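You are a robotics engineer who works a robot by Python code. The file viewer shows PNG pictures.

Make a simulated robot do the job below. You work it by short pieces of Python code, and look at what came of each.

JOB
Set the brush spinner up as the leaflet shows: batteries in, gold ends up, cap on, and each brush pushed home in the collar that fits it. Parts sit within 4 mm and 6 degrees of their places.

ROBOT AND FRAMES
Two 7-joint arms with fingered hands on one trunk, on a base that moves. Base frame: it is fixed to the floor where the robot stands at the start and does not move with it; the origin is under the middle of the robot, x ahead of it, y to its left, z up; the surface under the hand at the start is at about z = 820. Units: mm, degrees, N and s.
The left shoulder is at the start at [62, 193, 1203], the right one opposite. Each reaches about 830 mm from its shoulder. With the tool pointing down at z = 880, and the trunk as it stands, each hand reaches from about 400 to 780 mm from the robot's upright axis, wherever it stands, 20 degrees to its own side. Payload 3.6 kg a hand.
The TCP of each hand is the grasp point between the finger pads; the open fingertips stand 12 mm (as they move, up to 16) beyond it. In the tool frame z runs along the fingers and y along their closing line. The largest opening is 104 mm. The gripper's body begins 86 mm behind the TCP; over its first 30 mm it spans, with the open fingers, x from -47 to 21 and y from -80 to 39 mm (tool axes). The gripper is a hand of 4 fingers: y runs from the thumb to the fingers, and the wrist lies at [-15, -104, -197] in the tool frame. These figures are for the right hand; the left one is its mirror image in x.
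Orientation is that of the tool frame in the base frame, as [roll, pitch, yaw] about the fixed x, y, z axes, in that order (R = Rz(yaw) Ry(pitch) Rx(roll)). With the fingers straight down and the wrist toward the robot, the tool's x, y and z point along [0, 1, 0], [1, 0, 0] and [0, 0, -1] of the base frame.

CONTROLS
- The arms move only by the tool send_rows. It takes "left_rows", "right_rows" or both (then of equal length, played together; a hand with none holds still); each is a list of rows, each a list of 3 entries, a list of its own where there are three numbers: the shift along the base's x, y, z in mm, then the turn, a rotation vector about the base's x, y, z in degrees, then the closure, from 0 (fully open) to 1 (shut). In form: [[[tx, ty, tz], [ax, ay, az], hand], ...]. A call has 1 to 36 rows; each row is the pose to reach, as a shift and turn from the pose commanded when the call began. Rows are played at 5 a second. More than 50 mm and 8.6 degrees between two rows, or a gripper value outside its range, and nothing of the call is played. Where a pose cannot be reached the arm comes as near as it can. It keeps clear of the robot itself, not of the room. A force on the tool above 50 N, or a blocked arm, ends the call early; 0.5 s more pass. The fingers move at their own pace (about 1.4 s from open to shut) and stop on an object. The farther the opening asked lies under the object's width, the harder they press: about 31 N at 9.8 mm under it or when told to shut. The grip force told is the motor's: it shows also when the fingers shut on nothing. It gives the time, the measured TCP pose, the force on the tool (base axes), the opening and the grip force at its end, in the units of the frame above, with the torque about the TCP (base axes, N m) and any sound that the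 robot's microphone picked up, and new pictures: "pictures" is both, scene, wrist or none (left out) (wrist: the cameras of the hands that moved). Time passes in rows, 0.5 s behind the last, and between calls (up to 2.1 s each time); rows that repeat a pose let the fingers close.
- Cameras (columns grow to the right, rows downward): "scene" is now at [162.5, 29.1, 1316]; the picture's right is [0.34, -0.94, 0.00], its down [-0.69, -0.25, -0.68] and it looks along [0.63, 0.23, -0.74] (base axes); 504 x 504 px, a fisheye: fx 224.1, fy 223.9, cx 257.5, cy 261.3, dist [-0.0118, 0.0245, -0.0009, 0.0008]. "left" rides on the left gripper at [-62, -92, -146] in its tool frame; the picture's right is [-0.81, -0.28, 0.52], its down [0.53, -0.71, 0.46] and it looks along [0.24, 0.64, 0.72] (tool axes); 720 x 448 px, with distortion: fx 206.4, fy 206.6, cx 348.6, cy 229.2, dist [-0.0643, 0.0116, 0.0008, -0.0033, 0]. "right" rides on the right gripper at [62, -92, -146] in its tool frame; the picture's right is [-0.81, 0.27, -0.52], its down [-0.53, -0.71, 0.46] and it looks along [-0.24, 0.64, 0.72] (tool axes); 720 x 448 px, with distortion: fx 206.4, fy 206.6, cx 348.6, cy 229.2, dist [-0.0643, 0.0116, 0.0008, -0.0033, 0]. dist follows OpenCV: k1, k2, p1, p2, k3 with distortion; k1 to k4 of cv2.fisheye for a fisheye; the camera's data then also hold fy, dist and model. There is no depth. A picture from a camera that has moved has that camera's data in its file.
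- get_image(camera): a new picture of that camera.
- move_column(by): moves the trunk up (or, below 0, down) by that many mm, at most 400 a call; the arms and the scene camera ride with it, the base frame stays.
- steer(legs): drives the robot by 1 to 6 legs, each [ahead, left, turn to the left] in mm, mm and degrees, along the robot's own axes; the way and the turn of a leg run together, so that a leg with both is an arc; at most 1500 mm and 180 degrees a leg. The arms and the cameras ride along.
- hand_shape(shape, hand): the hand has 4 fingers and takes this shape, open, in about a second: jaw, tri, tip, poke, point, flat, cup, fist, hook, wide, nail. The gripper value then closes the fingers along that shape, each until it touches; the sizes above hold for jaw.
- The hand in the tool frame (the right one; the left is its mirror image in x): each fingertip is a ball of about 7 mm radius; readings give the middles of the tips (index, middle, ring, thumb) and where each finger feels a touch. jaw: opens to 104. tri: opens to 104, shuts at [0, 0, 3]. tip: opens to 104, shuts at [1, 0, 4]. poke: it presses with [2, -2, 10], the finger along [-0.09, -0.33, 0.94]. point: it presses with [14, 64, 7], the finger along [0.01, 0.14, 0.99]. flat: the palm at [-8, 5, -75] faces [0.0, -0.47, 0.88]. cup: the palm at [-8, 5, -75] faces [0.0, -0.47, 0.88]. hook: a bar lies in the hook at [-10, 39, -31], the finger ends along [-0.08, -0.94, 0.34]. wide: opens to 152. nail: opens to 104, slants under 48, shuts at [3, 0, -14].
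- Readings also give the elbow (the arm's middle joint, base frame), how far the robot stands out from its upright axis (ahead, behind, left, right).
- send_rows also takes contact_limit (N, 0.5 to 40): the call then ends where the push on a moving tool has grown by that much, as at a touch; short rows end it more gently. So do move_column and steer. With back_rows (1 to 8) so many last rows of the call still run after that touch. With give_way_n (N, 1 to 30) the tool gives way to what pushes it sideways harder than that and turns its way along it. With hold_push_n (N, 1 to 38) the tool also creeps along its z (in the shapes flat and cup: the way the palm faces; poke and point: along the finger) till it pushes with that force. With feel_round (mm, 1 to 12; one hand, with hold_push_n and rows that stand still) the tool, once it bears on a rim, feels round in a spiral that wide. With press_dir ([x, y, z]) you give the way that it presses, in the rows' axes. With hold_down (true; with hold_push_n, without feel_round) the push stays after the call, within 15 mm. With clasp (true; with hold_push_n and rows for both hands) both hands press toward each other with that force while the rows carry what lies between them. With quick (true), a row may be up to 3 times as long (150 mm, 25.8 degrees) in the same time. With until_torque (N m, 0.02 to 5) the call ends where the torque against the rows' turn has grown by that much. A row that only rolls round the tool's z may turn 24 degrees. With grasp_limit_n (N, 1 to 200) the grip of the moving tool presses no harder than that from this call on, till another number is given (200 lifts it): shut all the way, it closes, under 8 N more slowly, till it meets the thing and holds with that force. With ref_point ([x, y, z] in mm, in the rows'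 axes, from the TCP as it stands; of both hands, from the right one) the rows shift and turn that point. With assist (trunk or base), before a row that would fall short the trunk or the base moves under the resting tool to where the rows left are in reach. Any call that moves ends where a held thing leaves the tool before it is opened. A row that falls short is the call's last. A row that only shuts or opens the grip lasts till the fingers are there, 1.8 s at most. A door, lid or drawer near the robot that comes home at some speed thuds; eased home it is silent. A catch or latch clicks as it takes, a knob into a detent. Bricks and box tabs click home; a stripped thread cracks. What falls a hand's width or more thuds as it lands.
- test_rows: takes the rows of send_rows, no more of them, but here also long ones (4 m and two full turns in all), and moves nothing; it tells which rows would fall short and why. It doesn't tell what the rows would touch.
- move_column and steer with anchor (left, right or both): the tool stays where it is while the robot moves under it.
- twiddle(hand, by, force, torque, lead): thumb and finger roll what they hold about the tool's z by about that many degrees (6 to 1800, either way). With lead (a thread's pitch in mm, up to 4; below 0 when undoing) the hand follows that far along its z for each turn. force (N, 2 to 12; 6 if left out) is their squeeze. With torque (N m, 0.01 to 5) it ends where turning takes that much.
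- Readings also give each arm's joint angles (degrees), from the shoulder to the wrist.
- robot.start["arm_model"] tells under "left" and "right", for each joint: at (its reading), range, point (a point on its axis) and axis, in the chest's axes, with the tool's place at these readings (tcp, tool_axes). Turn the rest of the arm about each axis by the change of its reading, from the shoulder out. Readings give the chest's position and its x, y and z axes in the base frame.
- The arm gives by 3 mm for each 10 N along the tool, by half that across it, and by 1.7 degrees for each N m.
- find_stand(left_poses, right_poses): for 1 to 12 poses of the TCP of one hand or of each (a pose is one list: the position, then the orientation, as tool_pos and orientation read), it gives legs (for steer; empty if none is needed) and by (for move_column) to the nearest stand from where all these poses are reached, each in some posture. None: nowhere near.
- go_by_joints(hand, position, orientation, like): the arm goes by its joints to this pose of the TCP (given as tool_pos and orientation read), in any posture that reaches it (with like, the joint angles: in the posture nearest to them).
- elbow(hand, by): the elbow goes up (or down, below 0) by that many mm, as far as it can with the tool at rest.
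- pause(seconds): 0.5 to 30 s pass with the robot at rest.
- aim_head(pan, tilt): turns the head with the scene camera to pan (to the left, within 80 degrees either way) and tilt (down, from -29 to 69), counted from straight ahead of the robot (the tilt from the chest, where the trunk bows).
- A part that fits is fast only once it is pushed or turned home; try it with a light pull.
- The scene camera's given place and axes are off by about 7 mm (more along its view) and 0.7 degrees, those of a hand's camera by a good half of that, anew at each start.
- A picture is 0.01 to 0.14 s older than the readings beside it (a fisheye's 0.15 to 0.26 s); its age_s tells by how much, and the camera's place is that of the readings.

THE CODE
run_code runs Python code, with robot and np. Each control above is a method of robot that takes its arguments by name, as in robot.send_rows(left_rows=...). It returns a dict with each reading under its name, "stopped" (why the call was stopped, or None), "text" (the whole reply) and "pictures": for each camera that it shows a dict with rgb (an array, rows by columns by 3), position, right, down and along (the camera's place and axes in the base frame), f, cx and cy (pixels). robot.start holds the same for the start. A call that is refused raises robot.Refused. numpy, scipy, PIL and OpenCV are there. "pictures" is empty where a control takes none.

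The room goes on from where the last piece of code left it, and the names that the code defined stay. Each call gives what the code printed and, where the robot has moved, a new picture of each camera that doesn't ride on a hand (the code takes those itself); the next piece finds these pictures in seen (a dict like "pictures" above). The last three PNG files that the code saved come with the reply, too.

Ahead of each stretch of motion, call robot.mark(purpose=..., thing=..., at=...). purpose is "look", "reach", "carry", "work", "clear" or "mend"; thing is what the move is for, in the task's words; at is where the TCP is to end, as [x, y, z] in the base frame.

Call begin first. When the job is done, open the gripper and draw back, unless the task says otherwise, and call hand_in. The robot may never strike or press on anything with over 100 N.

Request:
begin()

```text
The code runs in /workdir/runs/start0.
clock: 0.0
left_tool_pos: [451.3, 330.1, 1126.6]
left_orientation: [-180.0, 0.1, 89.9]
left_ft_force: [-0.2, 0.6, 0.6]
left_ft_torque: [-0.01, -0.01, -0.01]
left_width: 103.7
left_gripper_force: 0.0
left_shape: jaw
left_fingertips: [[-5.8, 57.7, 2.9], [10.9, 58.2, 3.5], [28.3, 60.3, -0.2], [-0.6, -59.2, 2.2]]
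left_joint angles: [68.6, 61.3, -4.5, 121.4, 66.4, -106.8, 30.7]
left_elbow: [188.2, 464.5, 1118.7]
right_tool_pos: [541.6, -55.3, 1038.0]
right_orientation: [-179.9, 0.0, 89.9]
right_ft_force: [-0.2, 0.8, -0.3]
right_ft_torque: [0.04, -0.02, 0.03]
right_width: 103.7
right_gripper_force: 0.2
right_shape: jaw
right_fingertips: [[6.4, 57.7, 2.4], [-11.4, 59.4, 4.7], [-28.0, 58.8, -0.2], [-0.3, -58.4, 2.6]]
right_joint angles: [75.1, 9.0, -31.2, 109.0, 15.9, -114.9, 36.2]
right_elbow: [316.6, -227.3, 1025.8]
trunk travel left (down, up): [-435.0, 102.0]
robot x, y, heading: [1.8, 2.8, -0.1]
stands out: [619.0, 260.0, 543.0, 291.0]
chest position: [44.7, 1.2, 1210.5]
chest axes: [[0.9062, 0.0, -0.4228], [0.0, 1.0, 0.0], [0.4228, 0.0, 0.9062]]
head pan, tilt: [20.1, 47.5]
at 0 s; pictures: scene
```

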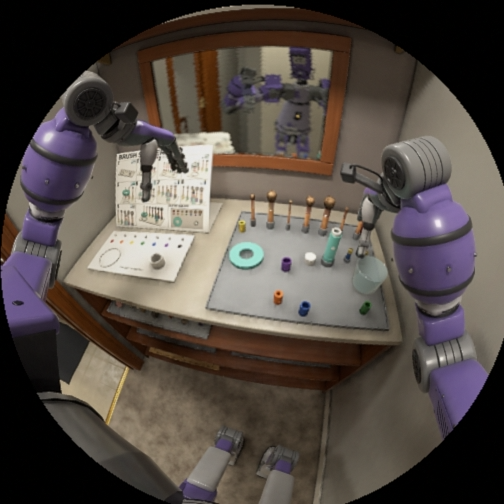

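```python
from PIL import Image
import cv2, json
def save(rgb,name,box=None,s=1):
    im=Image.fromarray(np.asarray(rgb).astype(np.uint8))
    if box: im=im.crop(box)
    if s!=1: im=im.resize((int(im.width*s),int(im.height*s)),Image.LANCZOS)
    im.save(name)
print(robot.start.keys())
P={}
for c in ['scene','left','right']:
    r=robot.get_image(camera=c)
    P[c]=r['pictures'][c]
    print(c,{k:v for k,v in P[c].items() if k!='rgb'})
save(P['scene']['rgb'],'s.png',(60,130,420,350),4)
save(P['left']['rgb'],'l.png',None,2)
save(P['right']['rgb'],'r.png',None,2)
print(robot.start['arm_model'])
```

```text
dict_keys(['stopped', 'text', 'clock', 'left_tool_pos', 'left_orientation', 'left_ft_force', 'left_ft_torque', 'left_width', 'left_gripper_force', 'left_shape', 'left_fingertips', 'left_joint angles', 'left_elbow', 'right_tool_pos', 'right_orientation', 'right_ft_force', 'right_ft_torque', 'right_width', 'right_gripper_force', 'right_shape', 'right_fingertips', 'right_joint angles', 'right_elbow', 'trunk travel left (down, up)', 'robot x, y, heading', 'stands out', 'chest position', 'chest axes', 'head pan, tilt', 'pictures', 'arm_model'])
scene {'position': array([ 162.5,   29.1, 1316. ]), 'right': array([ 0.3438, -0.939 ,  0.    ]), 'down': array([-0.6922, -0.2534, -0.6757]), 'along': array([ 0.6345,  0.2323, -0.7372]), 'f': 224.1, 'cx': 257.5, 'cy': 261.3, 'fy': 223.9, 'dist': array([-0.0118,  0.0245, -0.0009,  0.0008]), 'model': 'fisheye', 'age_s': 0.169}
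left {'position': array([ 360.5,  267.9, 1272.6]), 'right': array([-0.2758, -0.8103, -0.5172]), 'down': array([-0.7121,  0.5337, -0.4563]), 'along': array([ 0.6457,  0.2424, -0.7241]), 'f': 206.4, 'cx': 348.6, 'cy': 229.2, 'fy': 206.6, 'dist': array([-0.0643,  0.0116,  0.0008, -0.0033,  0.    ]), 'model': 'radial', 'age_s': 0.033}
right {'position': array([ 451.2,    5.8, 1185.7]), 'right': array([ 0.2751, -0.8103,  0.5175]), 'down': array([-0.7132, -0.533 , -0.4553]), 'along': array([ 0.6447, -0.2438, -0.7245]), 'f': 206.4, 'cx': 348.6, 'cy': 229.2, 'fy': 206.6, 'dist': array([-0.0643,  0.0116,  0.0008, -0.0033,  0.    ]), 'model': 'radial', 'age_s': 0.04}
{'left': {'at': [68.61, 61.31, -4.47, 121.4, 66.44, -106.76, 30.72], 'range': [[-66.0, 170.0], [-23.0, 147.0], [-147.0, 147.0], [2.0, 144.0], [-164.0, 164.0], [-115.0, 115.0], [-172.0, 172.0]], 'point': [[20.0, 124.6, 0.0], [20.0, 192.6, 0.0], [61.8, 274.7, -16.4], [171.9, 465.2, -28.3], [201.7, 441.4, 60.5], [227.5, 345.6, 229.4], [276.1, 345.6, 203.6]], 'axis': [[0.0, -1.0, 0.0], [0.3647, 0.0, 0.9311], [-0.447, -0.8772, 0.1751], [0.7859, -0.4786, -0.3915], [-0.1318, 0.489, -0.8623], [-0.2397, -0.8597, -0.451], [-0.883, 0.0, 0.4693]], 'slides': [False, False, False, False, False, False, False], 'tcp': [405.5, 330.6, 94.8], 'tool_axes': [[-0.0001, 1.0, -0.0001], [0.9062, 0.0001, 0.4228], [0.4228, -0.0001, -0.9062]]}, 'right': {'at': [75.13, 9.05, -31.22, 108.97, 15.91, -114.92, 36.18], 'range': [[-66.0, 170.0], [-23.0, 147.0], [-147.0, 147.0], [2.0, 144.0], [-164.0, 164.0], [-115.0, 115.0], [-172.0, 172.0]], 'point': [[20.0, -124.6, 0.0], [20.0, -192.6, 0.0], [109.3, -207.3, -23.7], [326.5, -226.7, -55.6], [353.0, -176.9, 22.9], [347.5, -72.1, 188.2], [396.1, -72.1, 162.4]], 'axis': [[0.0, -1.0, 0.0], [-0.2566, 0.0, -0.9665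], [0.9545, -0.1573, -0.2534], [0.003, -0.8445, 0.5355], [-0.0283, 0.5353, 0.8442], [0.2769, -0.8073, 0.5211], [0.883, -0.0002, -0.4694]], 'slides': [False, False, False, False, False, False, False], 'tcp': [525.5, -57.1, 53.6], 'tool_axes': [[0.0003, 1.0, 0.0001], [0.9063, -0.0003, 0.4227], [0.4227, 0.0, -0.9063]]}}
at 0 s; pictures: s.png, l.png, r.png
```

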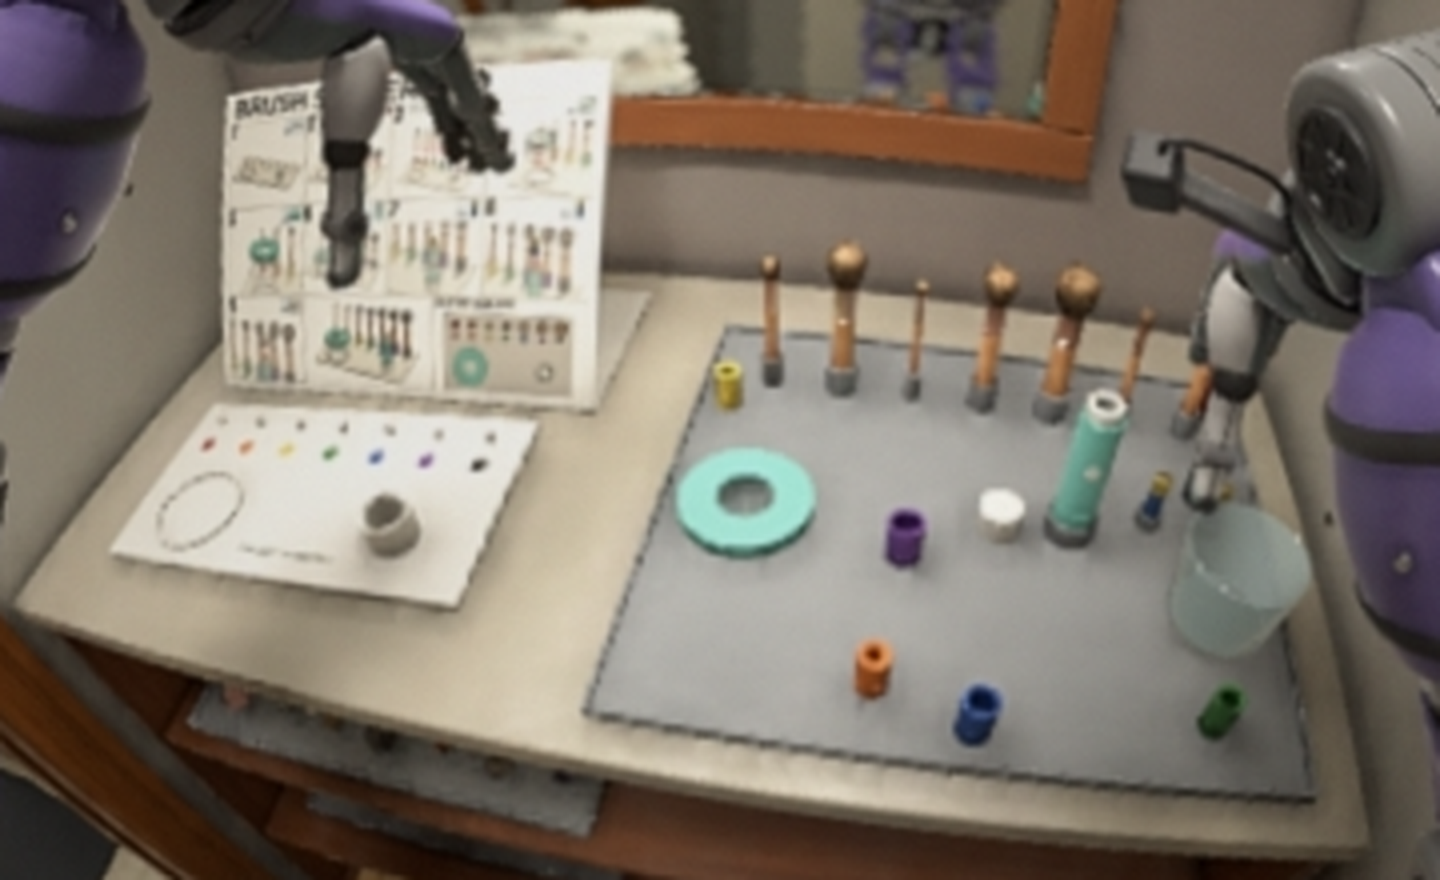

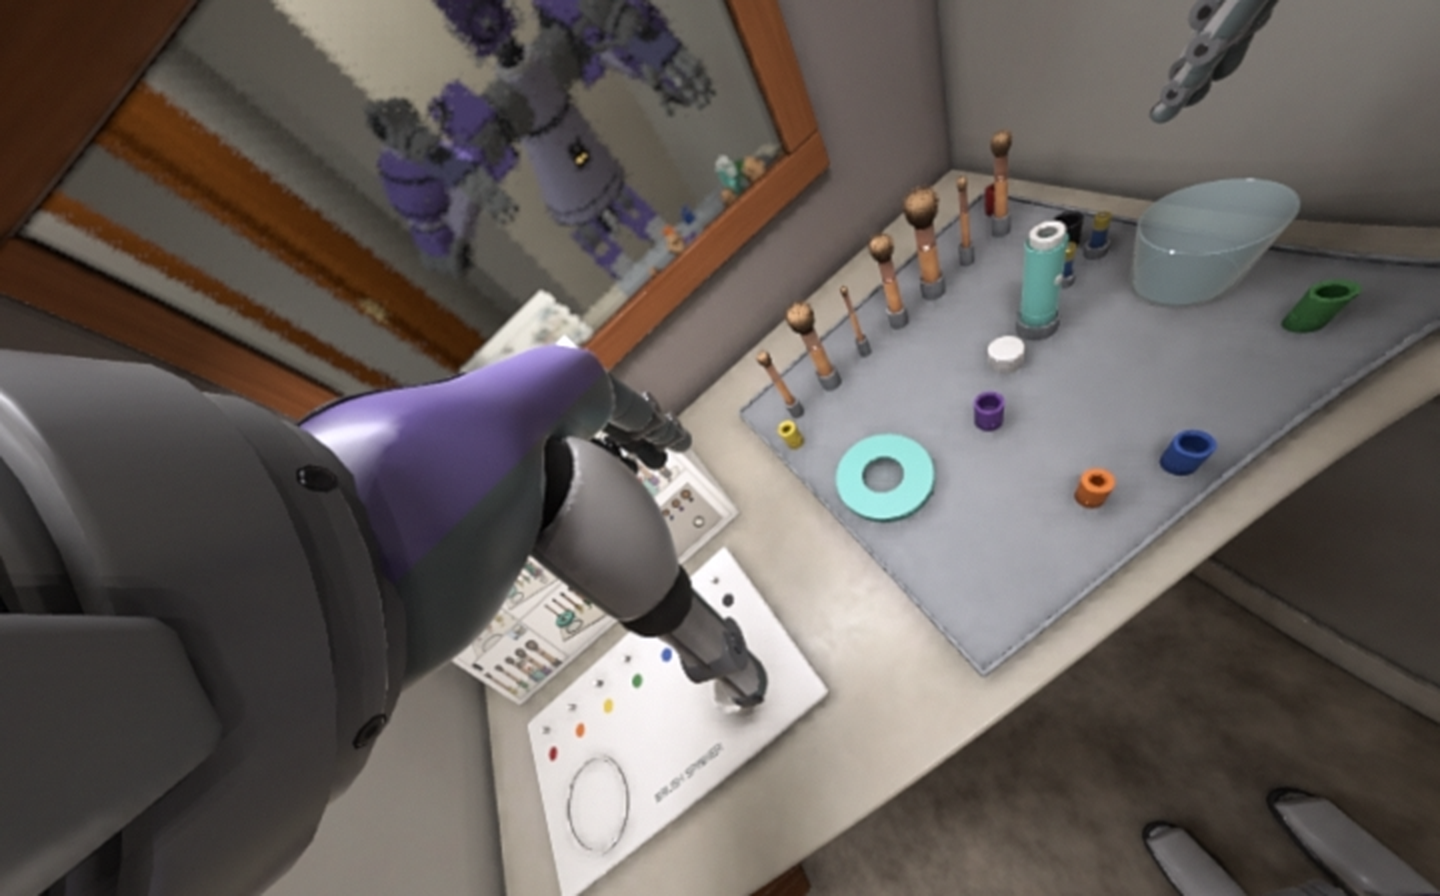

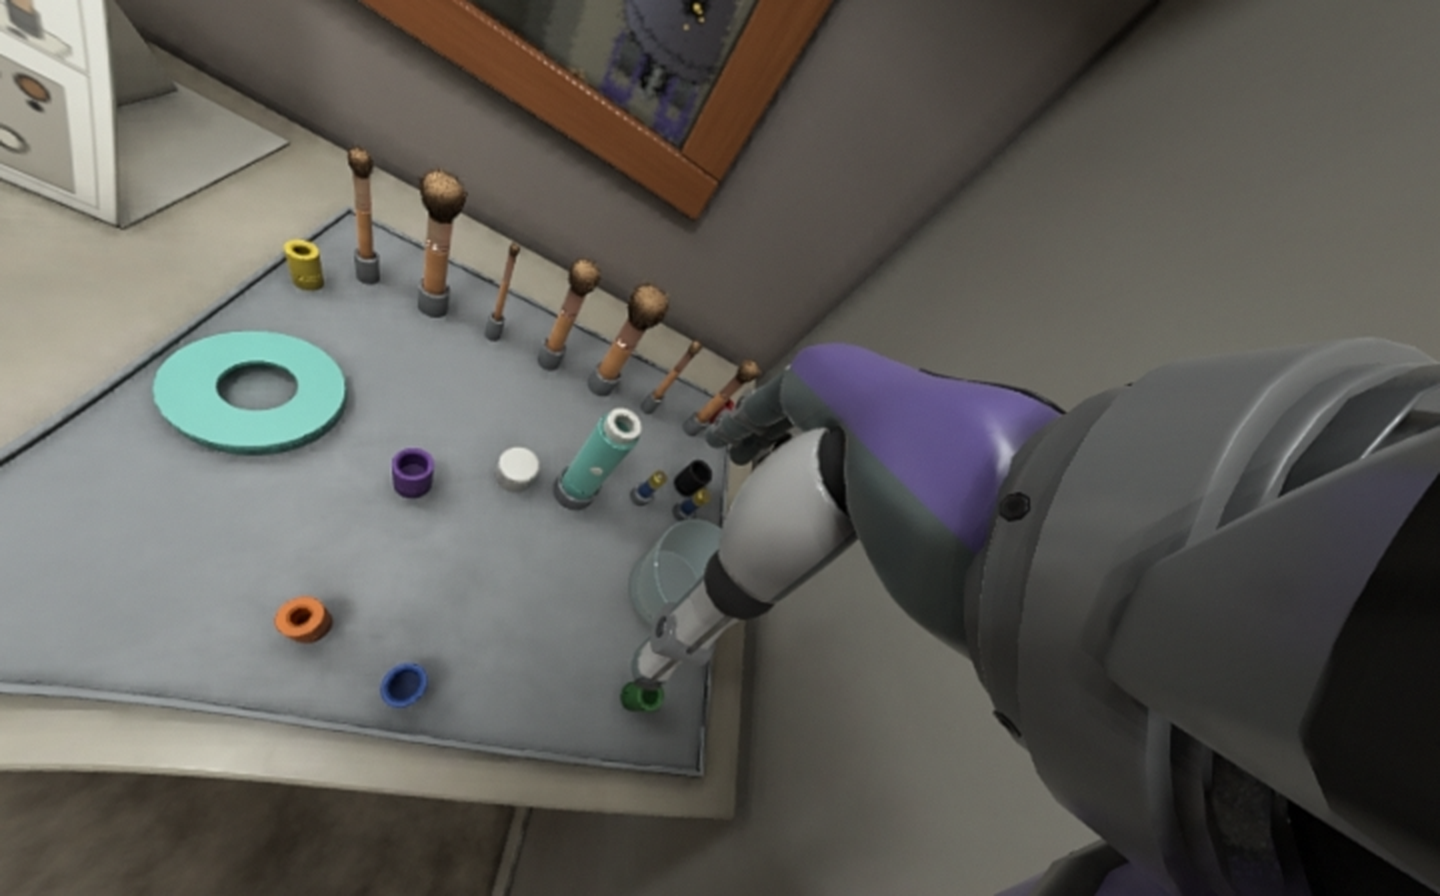

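```python
from scipy.spatial.transform import Rotation as Rot
from scipy.optimize import least_squares
np.set_printoptions(precision=1,suppress=True,linewidth=160)
def Kmat(p): return np.array([[p['f'],0,p['cx']],[0,p['fy'],p['cy']],[0,0,1.]])
def Rc(p): return np.array([p['right'],p['down'],p['along']],float).T
def proj(p,X):
    X=np.atleast_2d(np.array(X,float)); c=(X-p['position'])@Rc(p)
    if p['model']=='fisheye':
        r=np.hypot(c[:,0],c[:,1]); th=np.arctan2(r,c[:,2]); k=p['dist']
        d=th*(1+k[0]*th**2+k[1]*th**4+k[2]*th**6+k[3]*th**8)
        x=c[:,0]/np.maximum(r,1e-9)*d; y=c[:,1]/np.maximum(r,1e-9)*d
    else:
        k1,k2,p1,p2,k3=p['dist']; a=c[:,0]/c[:,2]; b=c[:,1]/c[:,2]; r2=a*a+b*b
        g=1+k1*r2+k2*r2**2+k3*r2**3
        x=a*g+2*p1*a*b+p2*(r2+2*a*a); y=b*g+p1*(r2+2*b*b)+2*p2*a*b
    return np.c_[x*p['f']+p['cx'],y*p['fy']+p['cy']]
def ray(p,uv):
    x=(uv[0]-p['cx'])/p['f']; y=(uv[1]-p['cy'])/p['fy']
    if p['model']=='fisheye':
        d=np.hypot(x,y); k=p['dist']; th=d
        for _ in range(30): th=d/(1+k[0]*th**2+k[1]*th**4+k[2]*th**6+k[3]*th**8)
        v=np.array([x/d*np.sin(th),y/d*np.sin(th),np.cos(th)])
    else:
        k1,k2,p1,p2,k3=p['dist']; a,b=x,y
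        for _ in range(60):
            r2=a*a+b*b; g=1+k1*r2+k2*r2**2+k3*r2**3
            a,b=(x-2*p1*a*b-p2*(r2+2*a*a))/g,(y-p1*(r2+2*b*b)-2*p2*a*b)/g
        v=np.array([a,b,1.])
    v=Rc(p)@v; return v/np.linalg.norm(v)
def onz(p,uv,z):
    v=ray(p,uv); return p['position']+v*(z-p['position'][2])/v[2]
def tri(obs):
    A=np.zeros((3,3)); b=np.zeros(3)
    for p,uv in obs:
        v=ray(p,uv); M=np.eye(3)-np.outer(v,v); A+=M; b+=M@p['position']
    X=np.linalg.solve(A,b)
    return X,np.array([np.linalg.norm(np.cross(X-p['position'],ray(p,uv))) for p,uv in obs])
def S(u,v): return ((u+.5)/4+60-.5,(v+.5)/4+130-.5)
def H(u,v): return ((u+.5)/2-.5,(v+.5)/2-.5)
P0=dict(P)
pts={'ring':[S(746,493),H(884,473),H(256,384)],'purple':[S(905,519),H(989,401),H(412,463)],'orange':[S(874,653),H(1097,480),H(301,615)],
'blue':[S(981,697),H(1194,441),H(404,685)],'cap':[S(1001,505),H(1006,348),H(518,464)],'spin':[S(1106,403),H(1048,233),H(623,425)],'yellow':[S(728,369),H(787,428),H(301,249)],
'green':[S(1228,696),H(1336,291),H(650,698)],'matTL':[S(727,327),H(741,411),H(350,211)],
'b1':[S(770,266),H(764,358),H(360,160)],'b2':[S(847,263),H(800,316),H(442,192)],'b3':[S(922,286),H(844,289),H(514,249)],'b4':[S(1001,283),H(881,247),H(584,275)],'b5':[S(1078,287),H(921,204),H(648,303)],'b6':[S(1147,314),H(962,183),H(695,346)]}
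for k,v in pts.items():
    print(k,*tri(list(zip([P['scene'],P['left'],P['right']],v))))
print('board',*tri([(P['scene'],S(538,421)),(P['left'],H(725,548))]),*tri([(P['scene'],S(457,603)),(P['left'],H(828,692))]))
print('leaf',*tri([(P['scene'],S(596,409)),(P['left'],H(737,514)),(P['right'],H(119,224))]),*tri([(P['scene'],S(226,387)),(P['left'],H(520,703))]),*tri([(P['scene'],S(611,62)),(P['left'],H(568,338))]))
for n,uv in dict(tl=S(20,603),tr=S(1365,848),bk=S(700,278),m=S(587,712),m2=S(1312,797)).items(): print(n,onz(P['scene'],uv,820))
```

```text
ring [578.7 218.4 851.1] [3.  4.6 1.7]
purple [576.8  99.3 870.3] [2.  3.8 1.9]
orange [467.   87.4 865.9] [1.8 4.4 2.8]
blue [456.7  17.9 867.9] [1.3 3.8 2.6]
cap [625.8  40.6 857.9] [3.  3.9 2. ]
spin [641.3 -11.3 957.2] [4.1 4.1 1.8]
yellow [686.8 278.9 869.9] [4.4 4.8 0.5]
green [ 506.5 -136.2  866.2] [1.7 3.9 3.2]
matTL [784.3 323.2 837.8] [4.3 3.9 0.6]
b1 [727.3 256.6 949. ] [4.5 4.2 0.3]
b2 [738.6 198.2 958.8] [4.2 3.6 1. ]
b3 [749.3 139.6 944.9] [4.1 3.2 1. ]
b4 [761.3  81.7 955.2] [5.3 4.1 1.8]
b5 [770.4  23.7 963.8] [4.9 3.  2.9]
b6 [783.  -34.2 946.9] [5.9 4.2 3.5]
board [599.  415.3 848.7] [5.2 5.2] [415.7 370.5 849.1] [3.9 3.9]
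leaf [647.2 390.8 827.1] [6.7 7.1 0.5] [542.5 763.2 855.2] [3.2 3.2] [ 794.3  422.  1083.1] [5.8 5.8]
tl [258.1 814.9 820. ]
tr [ 449.9 -266.5  820. ]
bk [889.1 397.4 820. ]
m [390.5 253.9 820. ]
m2 [ 479.3 -223.4  820. ]
at 0 s; pictures: none, as the robot has not moved
```

```python
CAM={'left':(np.array([-62,-92,-146.]),None),'right':(np.array([62,-92,-146.]),None)}
def Rm(o): return Rot.from_euler('xyz',o,degrees=True).as_matrix()
st=robot.start
for h in ['left','right']:
    R=Rm(st[h+'_orientation']); t=np.array(st[h+'_tool_pos'])
    CAM[h]=(R.T@(P0[h]['position']-t),R.T@Rc(P0[h]))
    print(h,CAM[h][0],np.round(CAM[h][1],3).tolist())
def campose(h,t,R):
    p=dict(P0[h]); p['position']=t+R@CAM[h][0]; M=R@CAM[h][1]; p['right'],p['down'],p['along']=M.T; return p
# leaflet corners
BR=onz(P0['scene'],S(596,409),828); BL=onz(P0['scene'],S(226,387),828); print(BR,BL, onz(P0['left'],H(737,514),828),onz(P0['left'],H(520,703),828),onz(P0['right'],H(119,224),828))
for z in (835,845):
  print([onz(P0['scene'],S(*q),z) for q in [(538,421),(457,603),(111,551),(215,405)]])
  print([onz(P0['left'],H(*q),z) for q in [(725,548),(828,692),(563,895),(528,722)]])
mask=np.zeros((448,720),np.uint8)
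poly=np.array([(0,350),(130,355),(230,392),(300,415),(400,380),(480,365),(560,345),(610,370),(690,430),(690,450),(650,480),(680,570),(740,620),(768,690),(745,712),(690,680),(640,635),(535,555),(480,630),(410,690),(360,790),(290,896),(0,896)])//2
cv2.fillPoly(mask,[poly.astype(np.int32)],1)
def avg(c,n=6):
    ps=[robot.get_image(camera=c)['pictures'][c] for _ in range(n)]
    p=dict(ps[-1]); p['rgb']=np.mean([q['rgb'].astype(float) for q in ps],0); return p
sc=avg('scene',8); save(sc['rgb'],'s.png',(105,135,225,240),10); save(sc['rgb'],'s2.png',None,2.5)
print(robot.get_image(camera='scene')['text'])
```

```text
left [ -62.6  -90.7 -145.9] [[-0.81, 0.533, 0.245], [-0.274, -0.713, 0.645], [0.519, 0.455, 0.724]]
right [  60.9  -90.8 -147.5] [[-0.81, -0.534, -0.243], [0.276, -0.711, 0.646], [-0.518, 0.457, 0.723]]
[653.9 388.4 828. ] [565.6 801.8 828. ] [639.8 393.8 828. ] [552.9 799.4 828. ] [646.9 389.2 828. ]
[array([616.8, 424.1, 835. ]), array([426.1, 377.9, 835. ]), array([343.1, 733.6, 835. ]), array([533.4, 780. , 835. ])]
[array([602.1, 423.1, 835. ]), array([414.6, 376.6, 835. ]), array([335.5, 730.7, 835. ]), array([520.5, 775.9, 835. ])]
[array([607.4, 415.8, 845. ]), array([420.6, 370.7, 845. ]), array([339.3, 719. , 845. ]), array([525.7, 764.4, 845. ])]
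[array([596.6, 419.5, 845. ]), array([413.3, 374.2, 845. ]), array([336. , 720.1, 845. ]), array([516.9, 764.3, 845. ])]
taken
at 0 s; pictures: s.png, s2.png
```

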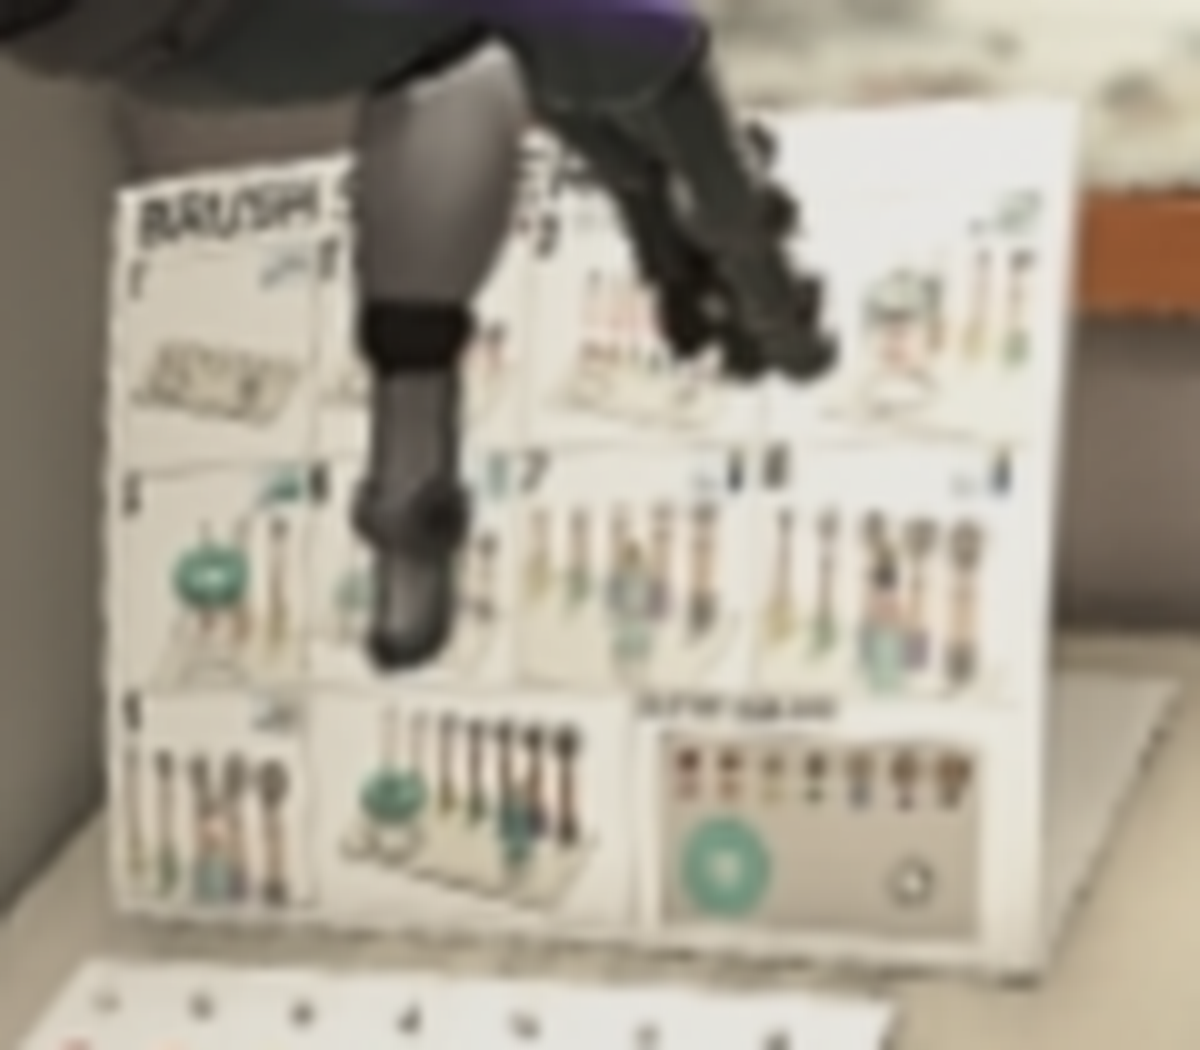

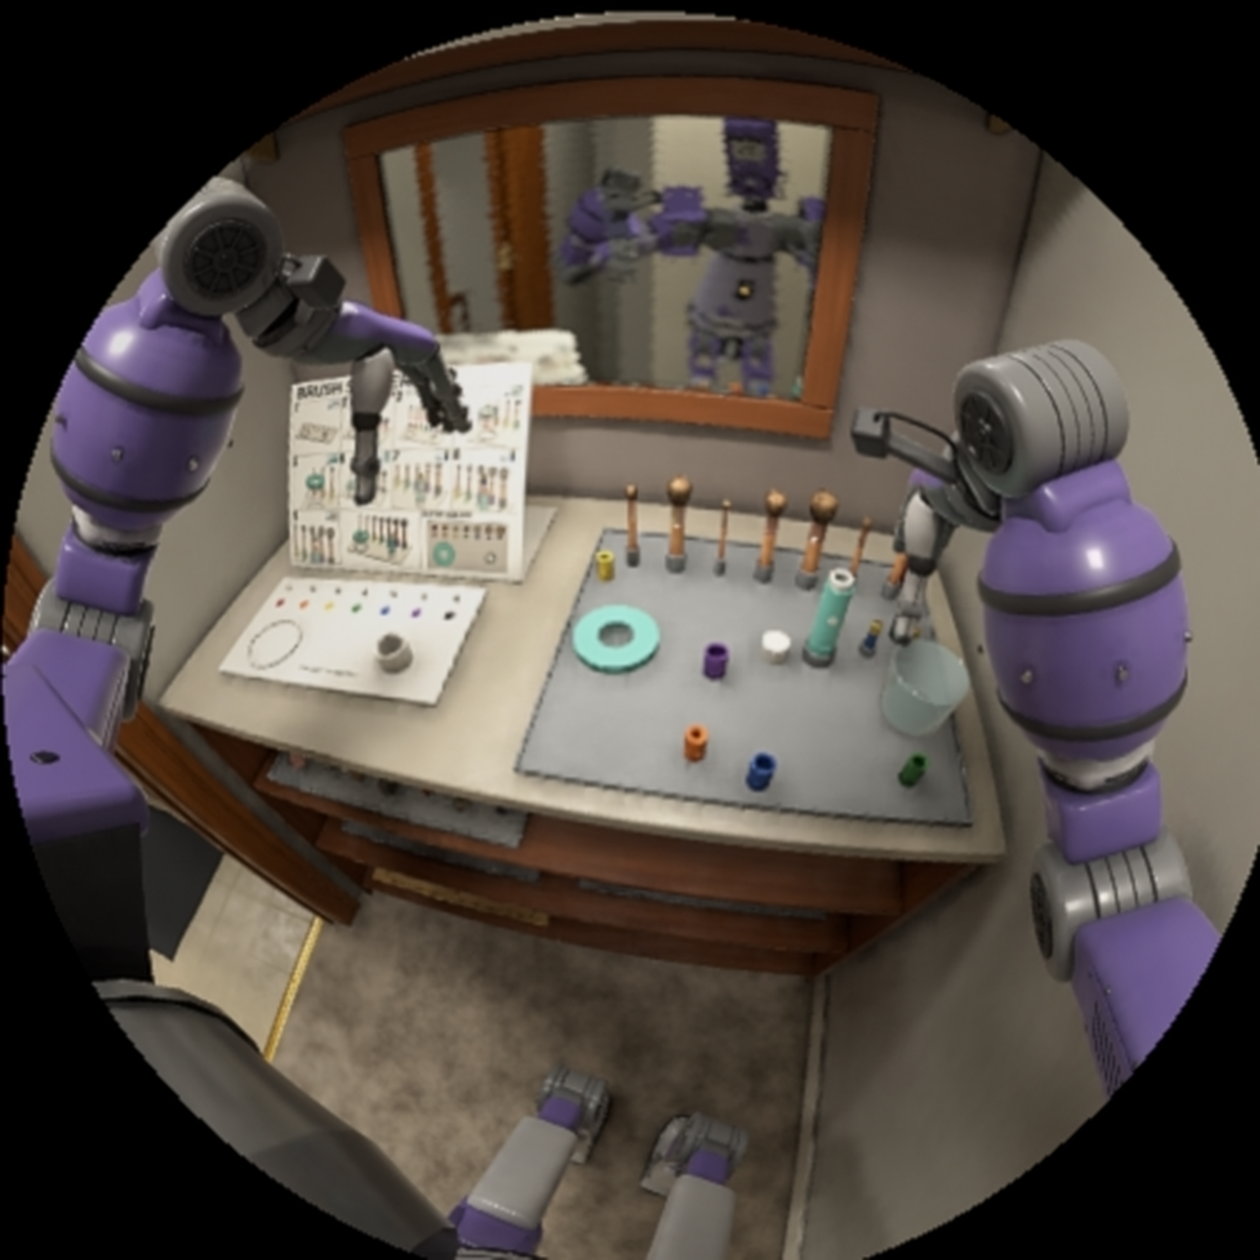

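```python
BR=np.array([645,391,828.]); BL=np.array([558,800,828.]); vv=(BL-BR)/np.linalg.norm(BL-BR)
v=ray(P0['scene'],S(611,62)); o=P0['scene']['position']; TR=o+v*((BR-o)@vv)/(v@vv)
v=ray(P0['scene'],S(226,94)); TL=o+v*((BL-o)@vv)/(v@vv); print(TR,TL)
TR=np.array([785,421,1090.]); up=TR-BR; nrm=np.cross(up,vv); nrm/=np.linalg.norm(nrm); print(nrm)
G=np.array([BR+a*(BL-BR)+b*up for a in np.linspace(0.03,.97,7) for b in np.linspace(.03,.9,5)])
handpts=np.array([[-6,59,10],[28,60,8],[0,-60,10],[0,74,-30],[47,74,-30],[-24,-68,-60],[15,-104,-197],[-62,-92,-146]])
from scipy.optimize import minimize
dt=cv2.distanceTransform((1-mask).astype(np.uint8),cv2.DIST_L2,5)-cv2.distanceTransform(mask,cv2.DIST_L2,5)
from scipy.ndimage import map_coordinates
R0=Rm(st['left_orientation']); t0=np.array(st['left_tool_pos'])
def cost(x,verb=False):
    t=x[:3]; R=Rot.from_rotvec(x[3:],degrees=True).as_matrix()@R0; p=campose('left',t,R)
    uv=proj(p,G); J1=proj(p,G+vv)-uv; J2=proj(p,G+up/np.linalg.norm(up))-uv
    s=np.array([np.linalg.svd(np.array([a,b]))[1][1] for a,b in zip(J1,J2)])
    m=np.minimum.reduce([uv[:,0],720-uv[:,0],uv[:,1],448-uv[:,1],map_coordinates(dt,[uv[:,1],uv[:,0]],order=1,mode='nearest')])
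    hp=t+handpts@R.T; d=(hp-BR)@nrm
    c=-np.mean(np.log(s))+0.002*np.sum(np.maximum(0,5-m)**2)+0.01*np.sum(np.maximum(0,60-d)**2)+0.01*np.sum(np.maximum(0,930-hp[:,2])**2)+0.01*np.sum(np.maximum(0,hp@vv-(BL@vv-70))**2)+2e-5*np.sum(x[3:]**2)
    if verb: print(x,s.min().round(2),s.mean().round(2),m.min(),d.min(),p['position'])
    return c
res=[]
for x0 in [[520,620,1000,0,-30,40],[500,600,1050,0,-20,60],[520,600,1000,20,-20,30]]:
    r=minimize(cost,x0,method='Powell'); r=minimize(cost,r.x,method='Nelder-Mead',options=dict(maxfev=2500)); cost(r.x,True); res.append(r.x)
    print(robot.test_rows(left_rows=[[list(r.x[:3]-t0),list(r.x[3:]),0]])['text'])
```

```text
[ 804.7  425.  1085.3] [ 713.2  833.  1091.3]
[-0.9 -0.2  0.5]
[ 499.9  638.4 1023.4    0.9  -23.7   44.3] 0.36 0.72 4.263451099395752 133.7455659564765 [ 432.   508.4 1132.6]
every row is in reach
left fingertips at the last pose, as now bent (base frame): [[542.0, 674.0, 1043.0], [532.0, 687.0, 1040.0], [520.0, 700.0, 1042.0], [463.0, 599.0, 1000.0]]
[479.  627.9 963.2  -6.9 -31.1  47.6] 0.39 0.72 4.121710300445557 129.62611068348554 [ 397.7  504.1 1070.4]
every row is in reach
left fingertips at the last pose, as now bent (base frame): [[517.0, 667.0, 986.0], [506.0, 679.0, 980.0], [493.0, 691.0, 979.0], [448.0, 586.0, 937.0]]
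[ 510.2  620.  1033.3    4.1  -22.9   47.1] 0.33 0.71 4.699746131896973 134.08997816060247 [ 453.3  482.8 1139.9]
every row is in reach
left fingertips at the last pose, as now bent (base frame): [[551.0, 658.0, 1053.0], [540.0, 670.0, 1050.0], [527.0, 682.0, 1053.0], [475.0, 580.0, 1009.0]]
at 0 s; pictures: scene
```

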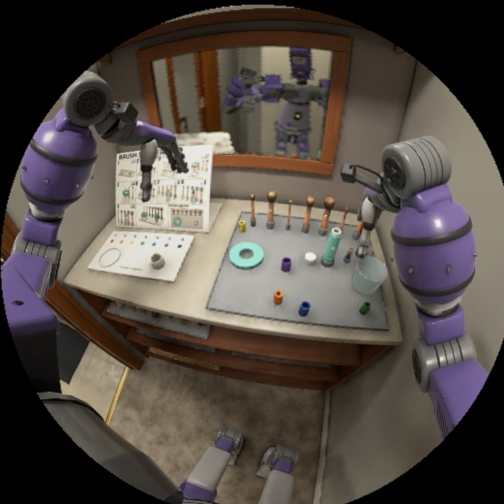

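```python
from scipy.spatial.transform import Slerp
from scipy.interpolate import PchipInterpolator
ST={'r':robot.start}
CMD={h:[np.array(st[h+'_tool_pos'],float),Rm(st[h+'_orientation']),0.0] for h in ['left','right']}
def meas(h,r=None):
    r=r or ST['r']; return np.array(r[h+'_tool_pos'],float),Rm(r[h+'_orientation'])
def sync(h):
    CMD[h][0],CMD[h][1]=meas(h)
def rep(r,hs=('left','right')):
    ST['r']=r
    print('t',r['clock'],'stopped',r['stopped'], [ (k,r[k]) for k in r if 'sound' in k or 'heard' in k])
    for h in hs:
        print(' ',h,r[h+'_tool_pos'],r[h+'_orientation'],'F',r[h+'_ft_force'],'T',r[h+'_ft_torque'],'w',r[h+'_width'],'g',r[h+'_gripper_force'],'elb',r[h+'_elbow'])
def path(h,wps,step=40,astep=7,n=None,ease=True):
    """wps: list of (pos,R,closure) ; returns absolute poses list"""
    W=[tuple(CMD[h])]
    for p,R,c in wps:
        W.append((np.array(p,float) if p is not None else W[-1][0],R if R is not None else W[-1][1],c if c is not None else W[-1][2]))
    d=[max(np.linalg.norm(b[0]-a[0])/step,np.degrees(Rot.from_matrix(b[1]@a[1].T).magnitude())/astep,1e-3) for a,b in zip(W,W[1:])]
    s=np.r_[0,np.cumsum(d)]
    pi=PchipInterpolator(s,np.array([w[0] for w in W])) if len(W)>2 else (lambda x:W[0][0]+(W[1][0]-W[0][0])*x/s[-1])
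    sl=Slerp(s,Rot.from_matrix([w[1] for w in W]))
    N=n or max(1,int(np.ceil(s[-1]+(1.5 if ease and s[-1]>1.5 else 0))))
    while True:
        if ease and N>=4:
            w=np.ones(N); w[0]=.5; w[-1]=.3; w[-2]=.7
        else: w=np.ones(N)
        ss=np.minimum(np.cumsum(w)/w.sum()*s[-1],s[-1])
        out=[(np.array(pi(x)),sl(x).as_matrix(),float(np.interp(x,s,[w_[2] for w_ in W]))) for x in ss]
        pp=np.array([W[0][0]]+[o[0] for o in out])
        if np.linalg.norm(np.diff(pp,axis=0),axis=1).max()<49: return out
        N+=1
def torows(h,poses):
    p0,R0_,_=CMD[h]
    return [[[float(x) for x in p-p0],[float(x) for x in Rot.from_matrix(R@R0_.T).as_rotvec(degrees=True)],float(np.clip(c,0,1))] for p,R,c in poses]
def play(h,poses,quiet=False,**kw):
    r=robot.send_rows(**{h+'_rows':torows(h,poses)},**kw)
    ST['r']=r
    CMD[h]=[poses[-1][0].copy(),poses[-1][1].copy(),poses[-1][2]]
    if r['stopped']: sync(h)
    if not quiet: rep(r,(h,))
    return r
def go(h,wps,step=40,astep=7,n=None,hold=0,**kw):
    ps=path(h,wps,step,astep,n); ps+= [ps[-1]]*hold
    return play(h,ps,**kw)
def test(h,wps,**kw):
    ps=path(h,wps,**kw); return robot.test_rows(**{h+'_rows':torows(h,ps)})['text']
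tl=np.array([508,636,1025.]); Rl=Rot.from_rotvec([1,-24,44],degrees=True).as_matrix()@R0
robot.mark(purpose='look',thing='leaflet',at=list(tl))
r=go('left',[(tl,Rl,0)])
print(r['text'])
L1=avg('left',6); save(L1['rgb'],'l.png',None,2)
def rectify(p,O,ex,ey,w,h,s):
    xs,ys=np.meshgrid(np.arange(int(w*s))/s,np.arange(int(h*s))/s)
    X=O+xs.reshape(-1,1)*ex+ys.reshape(-1,1)*ey
    uv=proj(p,X).astype(np.float32).reshape(xs.shape+(2,))
    return np.clip(cv2.remap(np.asarray(p['rgb'],np.float32),uv[...,0],uv[...,1],cv2.INTER_CUBIC),0,255)
upn=up/np.linalg.norm(up)
save(rectify(L1,BL+up*1.05+vv*15,-vv,-upn,450,340,3.5),'leaf.png')
```

```text
t 2.5 stopped None []
  left [509.1, 637.9, 1024.0] [157.9, 7.8, 132.9] F [0.3, 0.4, -0.2] T [-0.02, 0.0, 0.0] w 103.7 g 0.0 elb [114.2, 458.1, 1042.0]
clock: 2.5
left_tool_pos: [509.1, 637.9, 1024.0]
left_orientation: [157.9, 7.8, 132.9]
left_ft_force: [0.3, 0.4, -0.2]
left_ft_torque: [-0.02, 0.0, 0.0]
left_width: 103.7
left_gripper_force: 0.0
left_shape: jaw
left_fingertips: [[-5.8, 57.7, 2.9], [10.9, 58.2, 3.5], [28.3, 60.3, -0.2], [-0.6, -59.2, 2.2]]
left_joint angles: [33.4, 55.4, 24.8, 90.6, 28.4, -63.3, 31.7]
left_elbow: [114.2, 458.1, 1042.0]
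right_tool_pos: [541.7, -55.3, 1038.0]
right_orientation: [-179.9, 0.0, 89.9]
right_ft_force: [-0.1, -0.6, 0.6]
right_ft_torque: [0.01, 0.01, 0.0]
right_width: 103.7
right_gripper_force: 0.1
right_shape: jaw
right_fingertips: [[6.4, 57.7, 2.4], [-11.4, 59.4, 4.7], [-28.0, 58.8, -0.2], [-0.3, -58.4, 2.6]]
right_joint angles: [75.1, 9.0, -31.2, 109.0, 15.9, -114.9, 36.2]
right_elbow: [316.2, -226.7, 1022.3]
left joints allow a turn about the tool's z of: [90.0, -120.0]
trunk travel left (down, up): [-435.0, 102.0]
robot x, y, heading: [1.8, 2.8, -0.1]
stands out: [619.0, 260.0, 709.0, 291.0]
chest position: [44.8, 1.2, 1210.5]
chest axes: [[0.9061, 0.0, -0.423], [0.0, 1.0, 0.0], [0.423, 0.0, 0.9061]]
head pan, tilt: [20.1, 47.5]
at 2 s; pictures: scene, l.png, leaf.png
```

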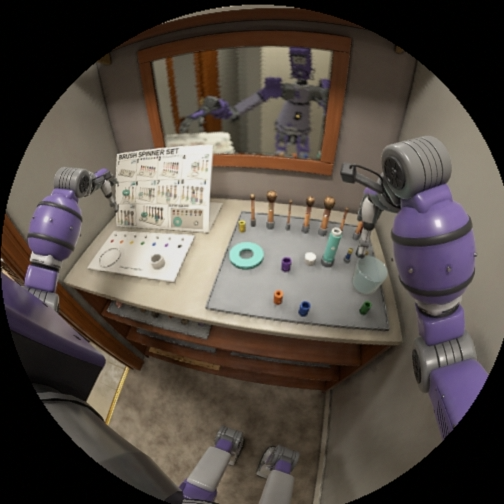

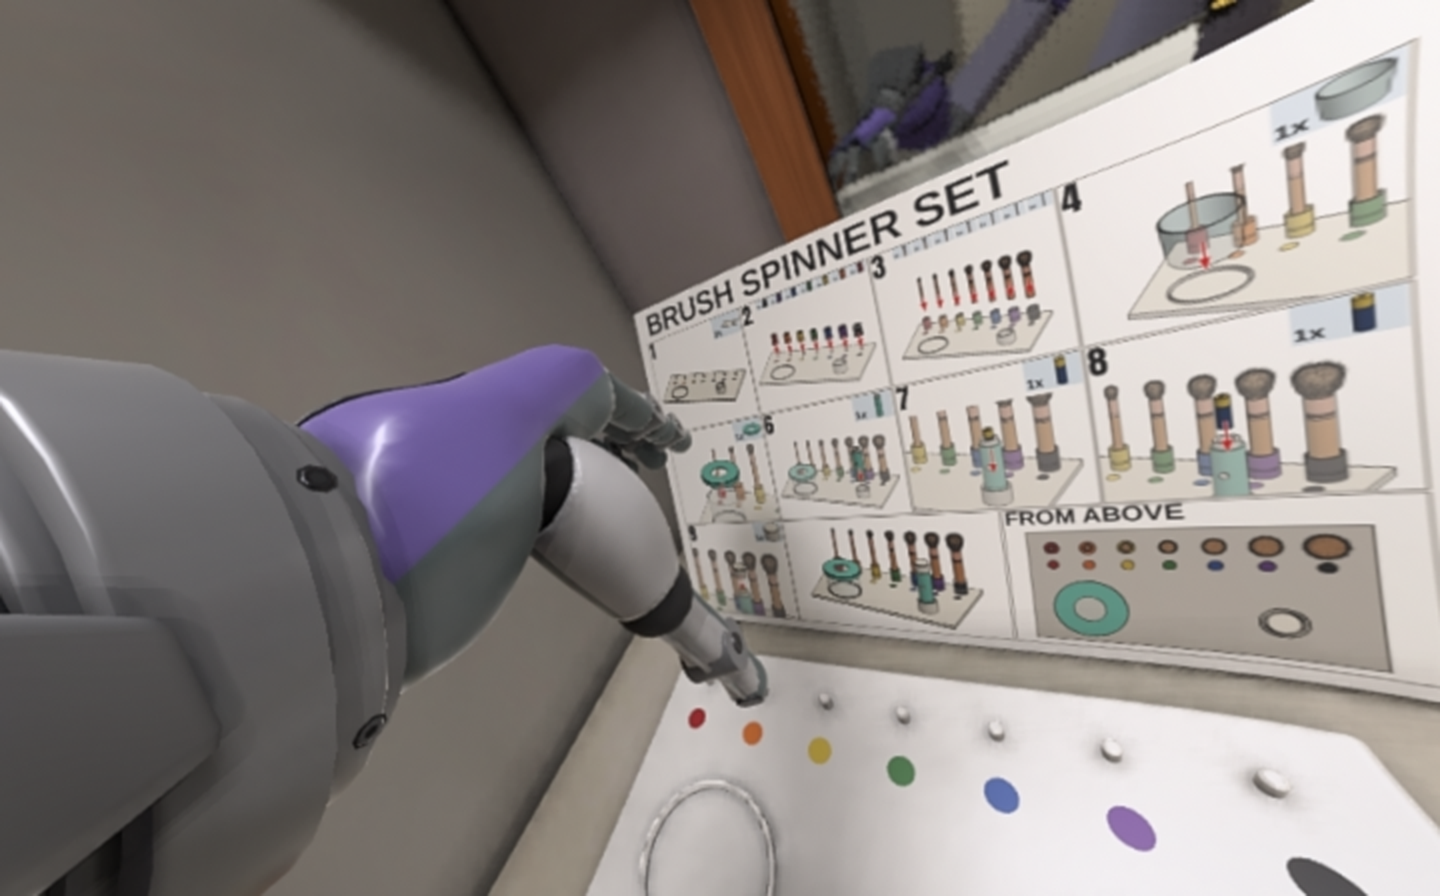

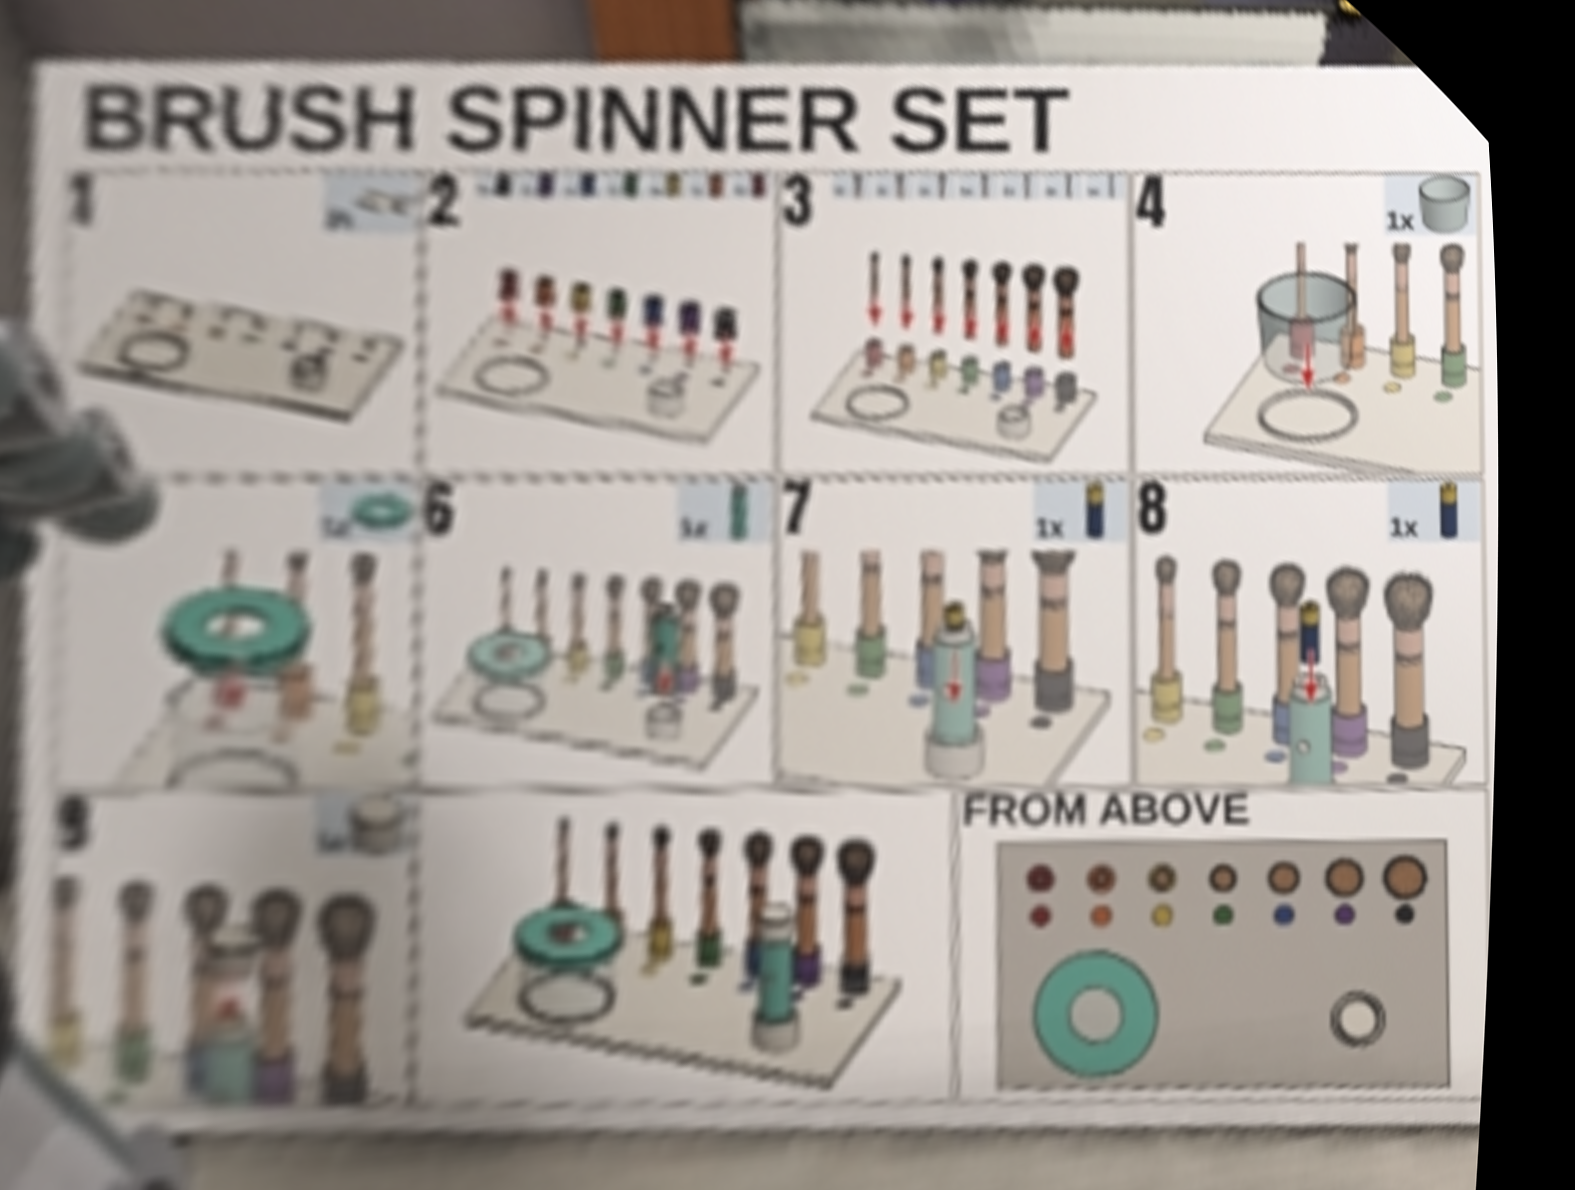

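```python
Sc1=avg('scene',8); R1=avg('right',6)
TH=np.radians(11.3); U=np.array([np.cos(TH),np.sin(TH),0]); V=np.array([-np.sin(TH),np.cos(TH),0]); Z=np.array([0,0,1.])
def uvz(X): X=np.array(X); return np.array([X@U,X@V,X[2]])
def xyz(q): return q[0]*U+q[1]*V+q[2]*Z
def S25(u,v): return ((u+.5)/2.5-.5,(v+.5)/2.5-.5)
for n,q,z in [('foot',(570,1072),40),('foot2',(700,1118),40),('cab floor R',(815,975),0),('cab floor L',(372,893),0),('jamb',(350,922),0),('wallR',(810,1100),0),('wallR2',(795,1250),0),('sill',(270,1058),0),('tableFL',(162,707),825),('tableFR',(1003,852),825),('tableB',(580,497),825),('tableBR',(890,535),825),('tL2',(288,545),825)]:
    print(n,uvz(onz(Sc1,S25(*q),z)))
for n,q in [('FR',(735,815)),('F',(20,767)),('B',(300,120))]: print(n,uvz(onz(R1,H(*q),825)))
for n,q in [('BR',(952,171)),('R',(1300,218))]: print(n,uvz(onz(P0['left'],H(*q),825)))
for n,q in [('BL',(640,635)),('L',(490,895))]: print(n,uvz(onz(L1,H(*q),825)))
for k,v in pts.items(): print(k,uvz(tri(list(zip([P['scene'],P['left'],P['right']],v)))[0]))
for k,a,b in [('black',H(1070,215),H(697,470)),('red',H(993,186),H(728,404)),('b7',H(1001,142),H(747,372)),('bat1',H(1069,245),H(660,476)),('bat2',H(1102,214),H(702,494))]:
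    X,e=tri([(P0['left'],a),(P0['right'],b)]); print(k,uvz(X),e)
for k,a,b in [('dotR',H(553,753),H(697,718)),('dotO',H(580,730),H(752,733)),('dotY',H(608,706),H(819,750)),('dotG',H(637,681),H(901,771)),('dotB',H(666,655),H(1001,795)),('pegY',H(599,683),H(825,699)),('pegG',H(628,658),H(903,713)),('pegK',H(715,580),H(1270,780))]:
    X,e=tri([(P0['left'],a),(L1,b)]); print(k,uvz(X),e)
save(R1['rgb'],'r.png',(150,60,400,290),6)
save(P0['left']['rgb'],'l.png',(360,50,700,270),4.5)
```

```text
foot [131.3 148.1  40. ]
foot2 [  72.9 -131.7   40. ]
cab floor R [ 423.  -361.6    0. ]
cab floor L [430.8 742.4   0. ]
jamb [337.3 774.1   0. ]
wallR [ 125.1 -369.5    0. ]
wallR2 [-222.5 -373.1   -0. ]
sill [-78.1 866.2   0. ]
tableFL [401.8 733.2 825. ]
tableFR [ 390.  -346.7  825. ]
tableB [945.1 226.6 825. ]
tableBR [ 933.7 -292.4  825. ]
tL2 [772.5 731.8 825. ]
FR [ 400.8 -346.6  825. ]
F [398.6  64.2 825. ]
B [942.5 276.2 825. ]
BR [ 922.5 -341.6  825. ]
R [ 535. -346.  825.]
BL [663.3 742.2 825. ]
L [442.4 747.3 825. ]
ring [610.3 100.7 851.1]
purple [585.  -15.6 870.3]
orange [475.1  -5.8 865.9]
blue [451.4 -72.  867.9]
cap [621.6 -82.8 857.9]
spin [ 626.6 -136.8  957.2]
yellow [728.2 139.  869.9]
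green [ 470.  -232.8  866.2]
matTL [832.4 163.3 837.8]
b1 [763.5 109.1 949. ]
b2 [763.1  49.6 958.8]
b3 [762.1  -9.9 944.9]
b4 [762.6 -69.  955.2]
b5 [ 760.1 -127.8  963.8]
b6 [ 761.1 -187.   946.9]
black [ 669.2 -233.2  888.2] [1.1 1.1]
red [ 791.8 -270.4  873.4] [0.6 0.6]
b7 [ 755.8 -240.   954.3] [1. 1.]
bat1 [ 644.1 -196.2  888.3] [2.5 2.5]
bat2 [ 643.  -240.4  890.6] [1.7 1.7]
dotR [603.7 625.2 837. ] [1.2 1.2]
dotO [606.4 577.6 834.8] [1.2 1.2]
dotY [608.9 528.4 833.6] [0.9 0.9]
dotG [610.6 477.8 834. ] [0.8 0.8]
dotB [612.5 428.  835.1] [0.8 0.8]
pegY [642.4 533.3 831. ] [0.6 0.6]
pegG [644.6 481.5 829.9] [0.3 0.3]
pegK [648.7 328.9 834.6] [0.1 0.1]
at 2 s; pictures: r.png, l.png
```

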